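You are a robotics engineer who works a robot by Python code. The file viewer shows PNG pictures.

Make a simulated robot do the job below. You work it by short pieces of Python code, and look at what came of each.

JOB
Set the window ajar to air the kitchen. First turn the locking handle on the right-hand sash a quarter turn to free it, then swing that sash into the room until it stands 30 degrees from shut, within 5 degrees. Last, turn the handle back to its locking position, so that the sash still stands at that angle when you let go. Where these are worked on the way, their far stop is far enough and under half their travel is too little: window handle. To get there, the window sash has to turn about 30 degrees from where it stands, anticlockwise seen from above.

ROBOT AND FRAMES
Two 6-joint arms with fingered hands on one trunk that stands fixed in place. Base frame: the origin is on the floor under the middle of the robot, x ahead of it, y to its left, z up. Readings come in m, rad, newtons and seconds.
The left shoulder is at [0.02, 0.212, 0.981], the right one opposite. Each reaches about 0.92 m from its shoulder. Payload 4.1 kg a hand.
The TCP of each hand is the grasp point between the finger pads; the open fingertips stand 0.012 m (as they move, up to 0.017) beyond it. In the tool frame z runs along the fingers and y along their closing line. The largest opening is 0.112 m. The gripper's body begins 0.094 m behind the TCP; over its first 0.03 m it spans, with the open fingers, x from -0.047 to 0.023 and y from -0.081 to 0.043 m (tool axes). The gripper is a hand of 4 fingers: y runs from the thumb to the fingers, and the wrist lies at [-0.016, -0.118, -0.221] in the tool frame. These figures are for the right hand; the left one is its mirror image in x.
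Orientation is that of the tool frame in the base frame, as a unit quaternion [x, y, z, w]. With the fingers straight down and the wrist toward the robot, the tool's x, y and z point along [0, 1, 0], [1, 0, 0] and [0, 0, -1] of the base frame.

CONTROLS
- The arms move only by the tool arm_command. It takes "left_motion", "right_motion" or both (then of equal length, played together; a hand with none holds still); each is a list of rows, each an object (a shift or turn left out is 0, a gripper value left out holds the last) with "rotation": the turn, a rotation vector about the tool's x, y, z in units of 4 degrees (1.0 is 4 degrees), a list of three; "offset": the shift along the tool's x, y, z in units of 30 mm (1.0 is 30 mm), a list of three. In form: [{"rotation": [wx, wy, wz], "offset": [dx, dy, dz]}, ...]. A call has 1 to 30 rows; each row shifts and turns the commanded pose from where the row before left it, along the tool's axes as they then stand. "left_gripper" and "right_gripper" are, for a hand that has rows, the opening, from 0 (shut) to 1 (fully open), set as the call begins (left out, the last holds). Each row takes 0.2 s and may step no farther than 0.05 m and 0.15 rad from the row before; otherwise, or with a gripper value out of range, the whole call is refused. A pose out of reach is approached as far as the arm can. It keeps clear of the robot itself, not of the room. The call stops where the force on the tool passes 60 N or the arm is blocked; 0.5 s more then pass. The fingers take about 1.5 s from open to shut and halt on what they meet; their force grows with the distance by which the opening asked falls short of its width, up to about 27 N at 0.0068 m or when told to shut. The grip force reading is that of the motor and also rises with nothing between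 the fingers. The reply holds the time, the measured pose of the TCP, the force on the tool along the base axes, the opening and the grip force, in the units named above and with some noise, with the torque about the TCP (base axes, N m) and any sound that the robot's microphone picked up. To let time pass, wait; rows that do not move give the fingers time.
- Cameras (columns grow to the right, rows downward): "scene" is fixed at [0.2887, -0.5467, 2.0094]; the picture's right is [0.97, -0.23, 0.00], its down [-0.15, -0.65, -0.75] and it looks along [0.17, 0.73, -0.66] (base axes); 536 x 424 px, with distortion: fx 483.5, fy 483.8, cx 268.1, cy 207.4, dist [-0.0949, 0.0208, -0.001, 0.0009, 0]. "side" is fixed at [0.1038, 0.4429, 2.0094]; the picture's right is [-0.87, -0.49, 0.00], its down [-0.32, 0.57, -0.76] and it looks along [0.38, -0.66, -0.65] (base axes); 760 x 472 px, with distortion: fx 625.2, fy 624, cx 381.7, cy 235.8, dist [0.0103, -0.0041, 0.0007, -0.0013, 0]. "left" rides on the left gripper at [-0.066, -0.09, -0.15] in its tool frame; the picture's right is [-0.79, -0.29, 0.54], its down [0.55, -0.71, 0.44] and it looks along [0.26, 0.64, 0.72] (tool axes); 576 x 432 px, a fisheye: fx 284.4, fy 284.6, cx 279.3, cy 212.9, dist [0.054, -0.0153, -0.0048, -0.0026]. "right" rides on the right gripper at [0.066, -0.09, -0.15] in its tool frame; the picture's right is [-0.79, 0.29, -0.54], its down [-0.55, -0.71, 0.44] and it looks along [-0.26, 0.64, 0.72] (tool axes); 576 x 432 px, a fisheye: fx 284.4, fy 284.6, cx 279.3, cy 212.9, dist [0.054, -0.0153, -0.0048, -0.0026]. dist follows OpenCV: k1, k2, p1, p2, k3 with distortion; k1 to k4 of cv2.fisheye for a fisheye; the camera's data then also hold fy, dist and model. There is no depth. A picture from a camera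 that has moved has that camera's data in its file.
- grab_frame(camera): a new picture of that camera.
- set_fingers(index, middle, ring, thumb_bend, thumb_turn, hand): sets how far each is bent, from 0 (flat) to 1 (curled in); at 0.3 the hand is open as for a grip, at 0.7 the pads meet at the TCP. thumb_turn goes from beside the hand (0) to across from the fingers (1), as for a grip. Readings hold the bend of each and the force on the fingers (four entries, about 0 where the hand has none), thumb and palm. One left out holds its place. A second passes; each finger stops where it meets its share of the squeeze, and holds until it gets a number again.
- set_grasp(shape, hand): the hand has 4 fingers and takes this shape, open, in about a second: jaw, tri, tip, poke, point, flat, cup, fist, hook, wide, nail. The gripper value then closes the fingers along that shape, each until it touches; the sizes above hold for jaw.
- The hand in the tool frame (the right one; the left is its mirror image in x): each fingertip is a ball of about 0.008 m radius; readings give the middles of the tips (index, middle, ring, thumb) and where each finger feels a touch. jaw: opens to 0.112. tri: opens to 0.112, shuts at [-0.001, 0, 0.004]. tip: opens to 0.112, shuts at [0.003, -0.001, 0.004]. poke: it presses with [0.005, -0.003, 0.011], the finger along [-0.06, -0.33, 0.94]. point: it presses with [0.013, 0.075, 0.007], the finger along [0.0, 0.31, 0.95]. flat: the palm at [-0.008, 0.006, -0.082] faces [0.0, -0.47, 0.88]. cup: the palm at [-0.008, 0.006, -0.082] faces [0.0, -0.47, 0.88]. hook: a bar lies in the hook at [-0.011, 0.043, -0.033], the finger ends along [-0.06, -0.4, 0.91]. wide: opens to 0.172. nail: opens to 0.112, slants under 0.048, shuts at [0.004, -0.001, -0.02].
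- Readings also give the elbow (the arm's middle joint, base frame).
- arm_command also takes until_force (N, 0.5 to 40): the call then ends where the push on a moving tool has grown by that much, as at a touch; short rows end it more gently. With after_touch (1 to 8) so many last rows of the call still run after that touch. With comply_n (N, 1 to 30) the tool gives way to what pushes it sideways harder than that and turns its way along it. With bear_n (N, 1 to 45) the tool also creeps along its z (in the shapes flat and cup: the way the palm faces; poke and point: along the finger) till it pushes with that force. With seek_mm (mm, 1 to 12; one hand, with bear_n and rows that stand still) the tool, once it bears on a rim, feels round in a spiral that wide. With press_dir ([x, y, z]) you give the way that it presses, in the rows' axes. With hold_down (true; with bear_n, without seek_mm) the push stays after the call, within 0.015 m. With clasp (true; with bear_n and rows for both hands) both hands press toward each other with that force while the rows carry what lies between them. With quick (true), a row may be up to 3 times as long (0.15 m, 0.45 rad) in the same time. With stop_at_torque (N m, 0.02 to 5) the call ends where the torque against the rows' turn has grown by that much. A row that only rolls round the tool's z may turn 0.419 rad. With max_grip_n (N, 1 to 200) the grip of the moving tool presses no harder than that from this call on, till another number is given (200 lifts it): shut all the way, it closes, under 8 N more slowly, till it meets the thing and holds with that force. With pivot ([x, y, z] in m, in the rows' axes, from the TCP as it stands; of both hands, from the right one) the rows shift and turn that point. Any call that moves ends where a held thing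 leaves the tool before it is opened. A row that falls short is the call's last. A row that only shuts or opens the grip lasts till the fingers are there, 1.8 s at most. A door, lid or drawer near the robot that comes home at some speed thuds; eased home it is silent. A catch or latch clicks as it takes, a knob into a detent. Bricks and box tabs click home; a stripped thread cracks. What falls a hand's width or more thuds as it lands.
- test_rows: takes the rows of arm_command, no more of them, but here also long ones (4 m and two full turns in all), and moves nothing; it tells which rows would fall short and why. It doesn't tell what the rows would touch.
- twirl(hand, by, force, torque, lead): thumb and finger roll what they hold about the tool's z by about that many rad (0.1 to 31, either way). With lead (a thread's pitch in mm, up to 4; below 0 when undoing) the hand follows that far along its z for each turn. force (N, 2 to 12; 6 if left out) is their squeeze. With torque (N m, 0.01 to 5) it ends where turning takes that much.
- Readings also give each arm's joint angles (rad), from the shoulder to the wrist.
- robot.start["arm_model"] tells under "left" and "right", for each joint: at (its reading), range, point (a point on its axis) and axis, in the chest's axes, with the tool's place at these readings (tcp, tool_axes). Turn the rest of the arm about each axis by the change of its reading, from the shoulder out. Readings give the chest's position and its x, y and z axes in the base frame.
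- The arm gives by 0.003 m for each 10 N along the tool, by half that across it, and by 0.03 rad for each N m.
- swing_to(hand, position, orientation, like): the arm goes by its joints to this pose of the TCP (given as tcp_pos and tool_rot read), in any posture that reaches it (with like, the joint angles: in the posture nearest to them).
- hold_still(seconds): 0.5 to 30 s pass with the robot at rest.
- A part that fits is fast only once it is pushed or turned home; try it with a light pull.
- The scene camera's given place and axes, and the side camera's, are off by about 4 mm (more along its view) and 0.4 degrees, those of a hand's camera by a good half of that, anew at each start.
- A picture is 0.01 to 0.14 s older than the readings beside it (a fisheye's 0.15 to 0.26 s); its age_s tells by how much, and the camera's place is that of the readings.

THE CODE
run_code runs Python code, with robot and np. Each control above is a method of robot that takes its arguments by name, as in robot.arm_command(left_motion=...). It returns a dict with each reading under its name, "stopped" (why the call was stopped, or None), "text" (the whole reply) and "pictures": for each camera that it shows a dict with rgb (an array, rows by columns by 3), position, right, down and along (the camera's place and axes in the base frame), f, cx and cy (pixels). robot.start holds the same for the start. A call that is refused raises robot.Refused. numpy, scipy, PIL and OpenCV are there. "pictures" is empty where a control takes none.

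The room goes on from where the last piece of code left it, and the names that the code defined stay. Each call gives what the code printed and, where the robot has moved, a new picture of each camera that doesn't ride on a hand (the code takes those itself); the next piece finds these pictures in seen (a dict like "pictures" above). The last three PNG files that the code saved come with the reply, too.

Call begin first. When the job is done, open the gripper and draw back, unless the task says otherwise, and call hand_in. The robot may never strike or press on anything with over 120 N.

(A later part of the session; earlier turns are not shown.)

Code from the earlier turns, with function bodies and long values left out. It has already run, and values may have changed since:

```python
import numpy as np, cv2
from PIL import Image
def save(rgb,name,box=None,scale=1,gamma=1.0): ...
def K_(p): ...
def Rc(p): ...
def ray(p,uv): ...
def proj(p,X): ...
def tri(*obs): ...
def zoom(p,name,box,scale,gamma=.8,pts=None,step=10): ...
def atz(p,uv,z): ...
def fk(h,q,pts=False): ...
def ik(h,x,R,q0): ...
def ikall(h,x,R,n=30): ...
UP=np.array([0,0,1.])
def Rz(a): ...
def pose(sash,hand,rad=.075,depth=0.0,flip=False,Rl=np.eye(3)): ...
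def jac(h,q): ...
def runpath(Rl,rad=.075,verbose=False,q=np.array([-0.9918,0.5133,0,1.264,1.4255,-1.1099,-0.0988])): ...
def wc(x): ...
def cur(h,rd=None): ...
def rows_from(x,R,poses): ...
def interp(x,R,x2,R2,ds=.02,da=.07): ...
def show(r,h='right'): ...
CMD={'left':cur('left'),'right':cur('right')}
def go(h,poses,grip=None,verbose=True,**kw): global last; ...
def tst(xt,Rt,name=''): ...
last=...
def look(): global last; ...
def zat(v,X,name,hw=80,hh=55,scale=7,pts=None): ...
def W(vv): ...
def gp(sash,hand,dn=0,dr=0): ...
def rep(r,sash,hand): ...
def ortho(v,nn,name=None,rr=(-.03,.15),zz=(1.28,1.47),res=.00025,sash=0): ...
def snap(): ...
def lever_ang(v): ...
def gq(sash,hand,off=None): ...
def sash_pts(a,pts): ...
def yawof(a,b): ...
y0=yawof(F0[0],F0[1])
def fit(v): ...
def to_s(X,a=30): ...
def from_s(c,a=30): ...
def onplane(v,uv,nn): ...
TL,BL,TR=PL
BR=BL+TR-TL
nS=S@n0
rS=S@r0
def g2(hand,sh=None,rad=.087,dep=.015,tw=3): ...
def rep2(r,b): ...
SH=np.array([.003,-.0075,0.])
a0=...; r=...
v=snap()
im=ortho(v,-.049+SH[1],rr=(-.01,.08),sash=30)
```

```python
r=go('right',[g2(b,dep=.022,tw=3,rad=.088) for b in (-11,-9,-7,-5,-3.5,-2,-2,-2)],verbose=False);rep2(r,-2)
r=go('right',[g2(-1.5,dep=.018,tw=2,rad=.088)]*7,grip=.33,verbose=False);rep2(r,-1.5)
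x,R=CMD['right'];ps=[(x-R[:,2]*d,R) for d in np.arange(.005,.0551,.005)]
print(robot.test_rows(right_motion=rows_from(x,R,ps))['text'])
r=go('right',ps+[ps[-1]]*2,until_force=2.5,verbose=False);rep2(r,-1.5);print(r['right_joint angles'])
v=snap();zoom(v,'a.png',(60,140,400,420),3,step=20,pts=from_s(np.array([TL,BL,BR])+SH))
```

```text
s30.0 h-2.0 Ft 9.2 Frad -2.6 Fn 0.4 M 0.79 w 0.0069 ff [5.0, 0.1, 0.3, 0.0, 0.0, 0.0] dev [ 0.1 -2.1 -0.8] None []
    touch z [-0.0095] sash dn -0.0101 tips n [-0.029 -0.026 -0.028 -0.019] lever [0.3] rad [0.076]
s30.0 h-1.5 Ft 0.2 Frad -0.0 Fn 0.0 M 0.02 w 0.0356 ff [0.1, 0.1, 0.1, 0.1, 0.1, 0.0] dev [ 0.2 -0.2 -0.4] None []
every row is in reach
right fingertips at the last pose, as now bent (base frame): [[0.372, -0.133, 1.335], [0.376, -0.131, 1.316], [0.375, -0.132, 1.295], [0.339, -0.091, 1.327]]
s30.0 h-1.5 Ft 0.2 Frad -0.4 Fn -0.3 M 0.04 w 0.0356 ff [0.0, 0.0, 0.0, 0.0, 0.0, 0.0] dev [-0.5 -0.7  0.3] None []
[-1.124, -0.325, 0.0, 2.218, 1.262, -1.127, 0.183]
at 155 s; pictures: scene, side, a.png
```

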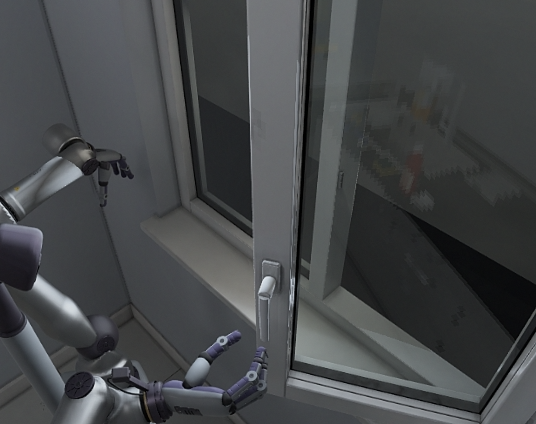

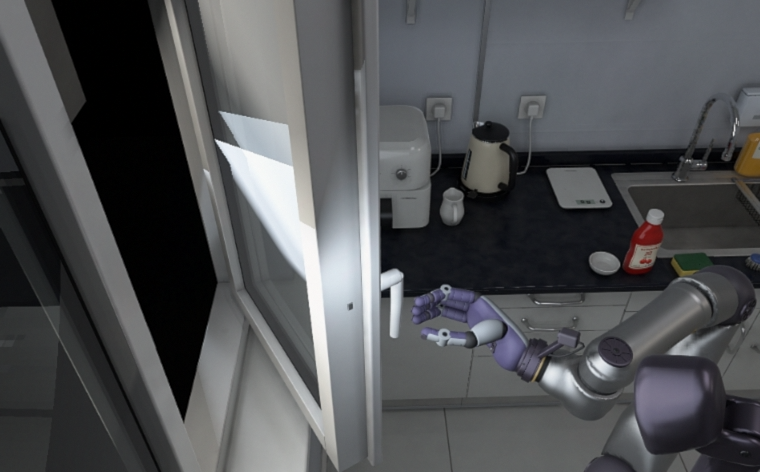

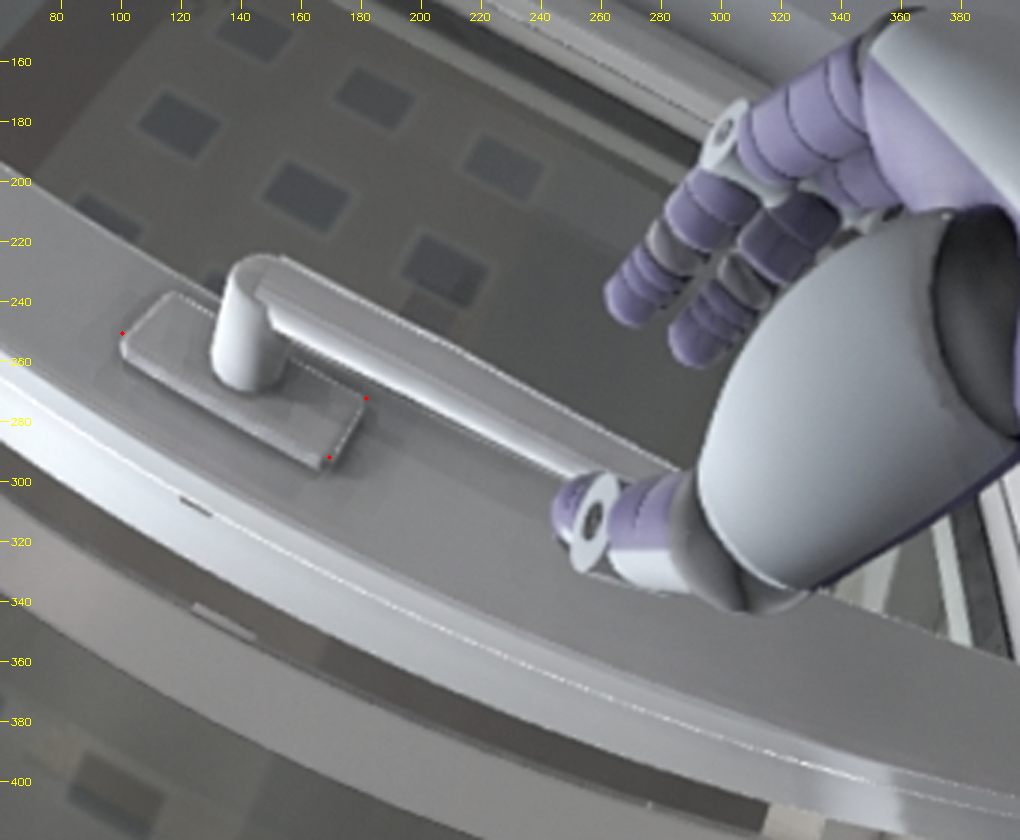

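```python
x,R=CMD['right'];x2=x-.11*nS+.05*rS-.02*UP;R2=Rz(np.radians(-8))@R
ps=interp(x,R,x2,R2,ds=.01)
t=robot.test_rows(right_motion=rows_from(x,R,ps))['text'];print(t)
q=np.array(last['right_joint angles'])
for xx,RR in ps[::3]+[ps[-1]]:
    q,e=ik('right',xx,RR,q);print(q.round(2),round(e,4),fk('right',q,True)[2][3])
if 'fall short' not in t:
    r=go('right',ps,verbose=False)
    r=go('right',[CMD['right']]*6,grip=1)
p1=robot.grab_frame(camera='scene')['pictures']['scene']
last=robot.hold_still(seconds=8);print(last['stopped'],[l for l in last['text'].split('\n') if 'heard' in l])
p2=robot.grab_frame(camera='scene')['pictures']['scene']
g=lambda p:cv2.cvtColor(np.asarray(p['rgb']),cv2.COLOR_RGB2GRAY)[245:345,245:305].astype(np.float32)
print('drift px',cv2.phaseCorrelate(g(p1),g(p2)))
x,R=cur('right');print('tips in sash frame',to_s(x+np.array(last['right_fingertips'])@R.T))
zoom(p2,'a.png',(230,240,510,424),4.5,step=20)
v=snap();im=ortho(v,-.049+SH[1],rr=(-.02,.09),sash=30,res=.0003);im[::4,173]=(255,0,0);Image.fromarray(im).save('b.png')
```

```text
every row is in reach
right fingertips at the last pose, as now bent (base frame): [[0.359, -0.256, 1.314], [0.364, -0.255, 1.295], [0.363, -0.255, 1.274], [0.333, -0.209, 1.306]]
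[-1.11 -0.35  0.    2.24  1.25 -1.12  0.18] 0.0 [-0.0207 -0.4135  1.2934]
[-1.07 -0.41  0.    2.26  1.25 -1.11  0.15] 0.0 [-0.0347 -0.4282  1.2812]
[-1.02 -0.47  0.    2.29  1.25 -1.08  0.12] 0.0 [-0.0514 -0.4402  1.2685]
[-0.95 -0.53  0.    2.31  1.25 -1.03  0.09] 0.0 [-0.0714 -0.448   1.2563]
[-0.85 -0.59  0.    2.32  1.24 -0.97  0.08] 0.0 [-0.0953 -0.4496  1.2457]
[-0.85 -0.59  0.    2.32  1.24 -0.97  0.08] 0.0 [-0.0953 -0.4496  1.2457]
t 164.1 stopped None
   tcp_pos [0.3443, -0.2336, 1.3062]
   tool_rot [0.616, 0.171, 0.741, -0.206]
   force [0.1, 0.1, -0.5]
   ft_torque [0.02, 0.02, -0.01]
   grip_width 0.1062
   gripper_force 0.1
   finger forces [0.0, 0.1, 0.0, 0.0, 0.0, 0.0]
   joint angles [-0.867, -0.579, 0.0, 2.32, 1.234, -0.979, 0.091]
  > right joints allow a turn about the tool's z of: [0.524, -0.524]
   dev mm [-0.2579  1.9057  1.7137] deg [ 0.593  -0.0453  0.0566]
None []
drift px ((0.008645099883903384, -0.05837921376424049), 1.0037983536720276)
tips in sash frame [[ 0.1206 -0.2293  1.3182]
 [ 0.1235 -0.2259  1.2964]
 [ 0.1241 -0.225   1.2726]
 [ 0.0105 -0.1653  1.3063]]
at 172 s; pictures: scene, side, a.png, b.png
```

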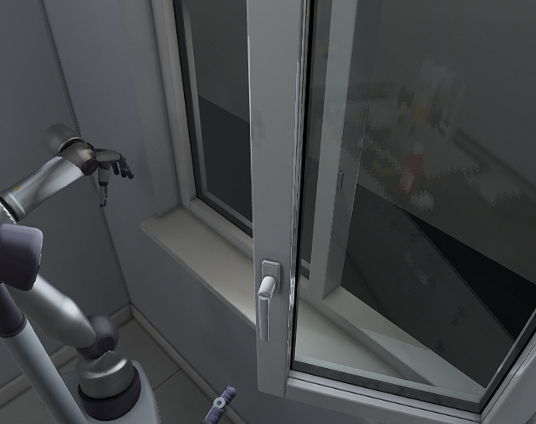

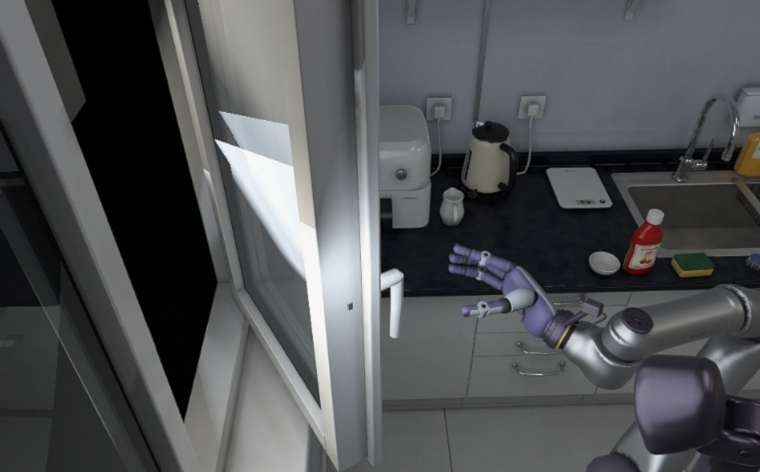

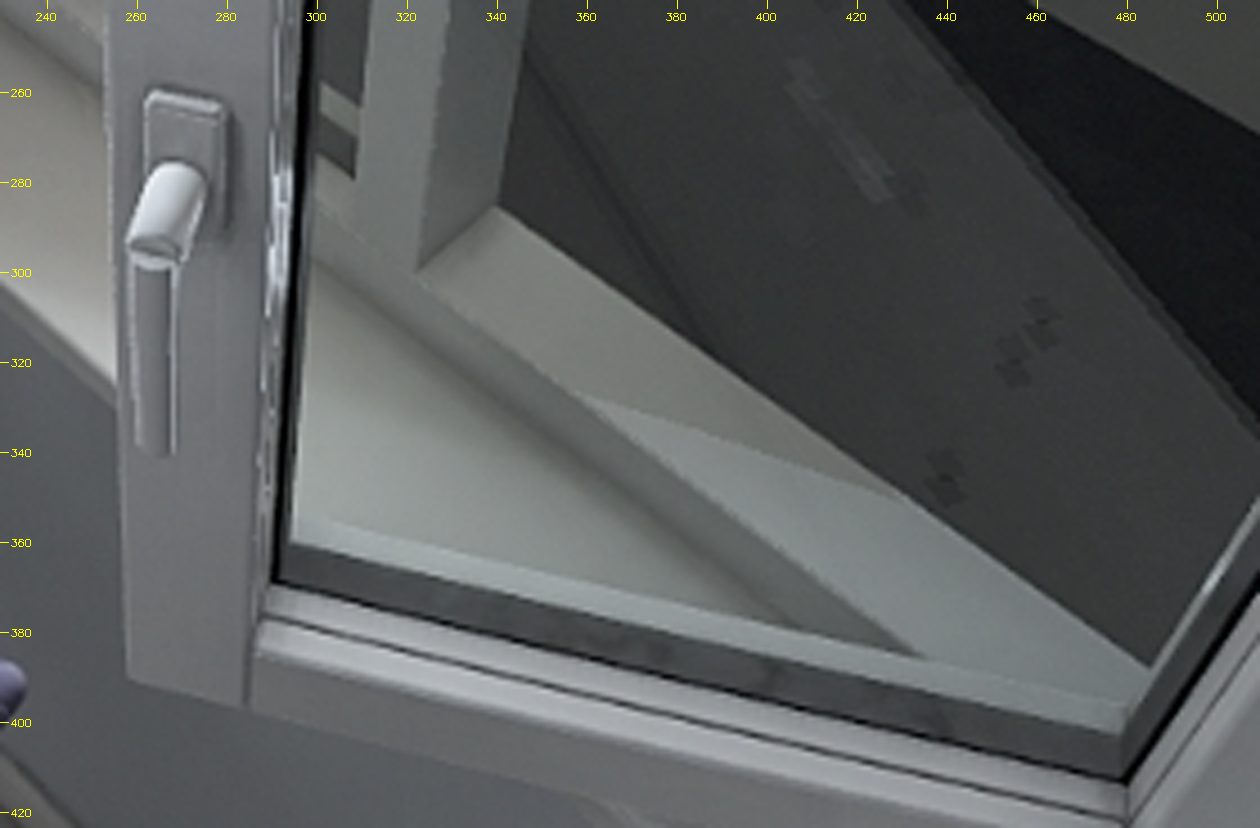

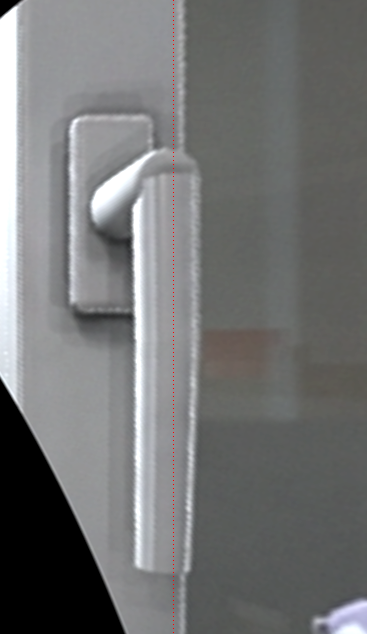

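```python
F2=[atz(p2,(290.3,368.5),1.078),atz(p2,(480,413.5),1.078)]
print('final sash angle',yawof(*F2)-y0,np.linalg.norm(F2[1]-F2[0]))
```

```text
final sash angle 29.371954332186473 0.39304964192276276
at 172 s; pictures: none, as the robot has not moved
```

Request:
hand_in()

```text
Handed in.
```

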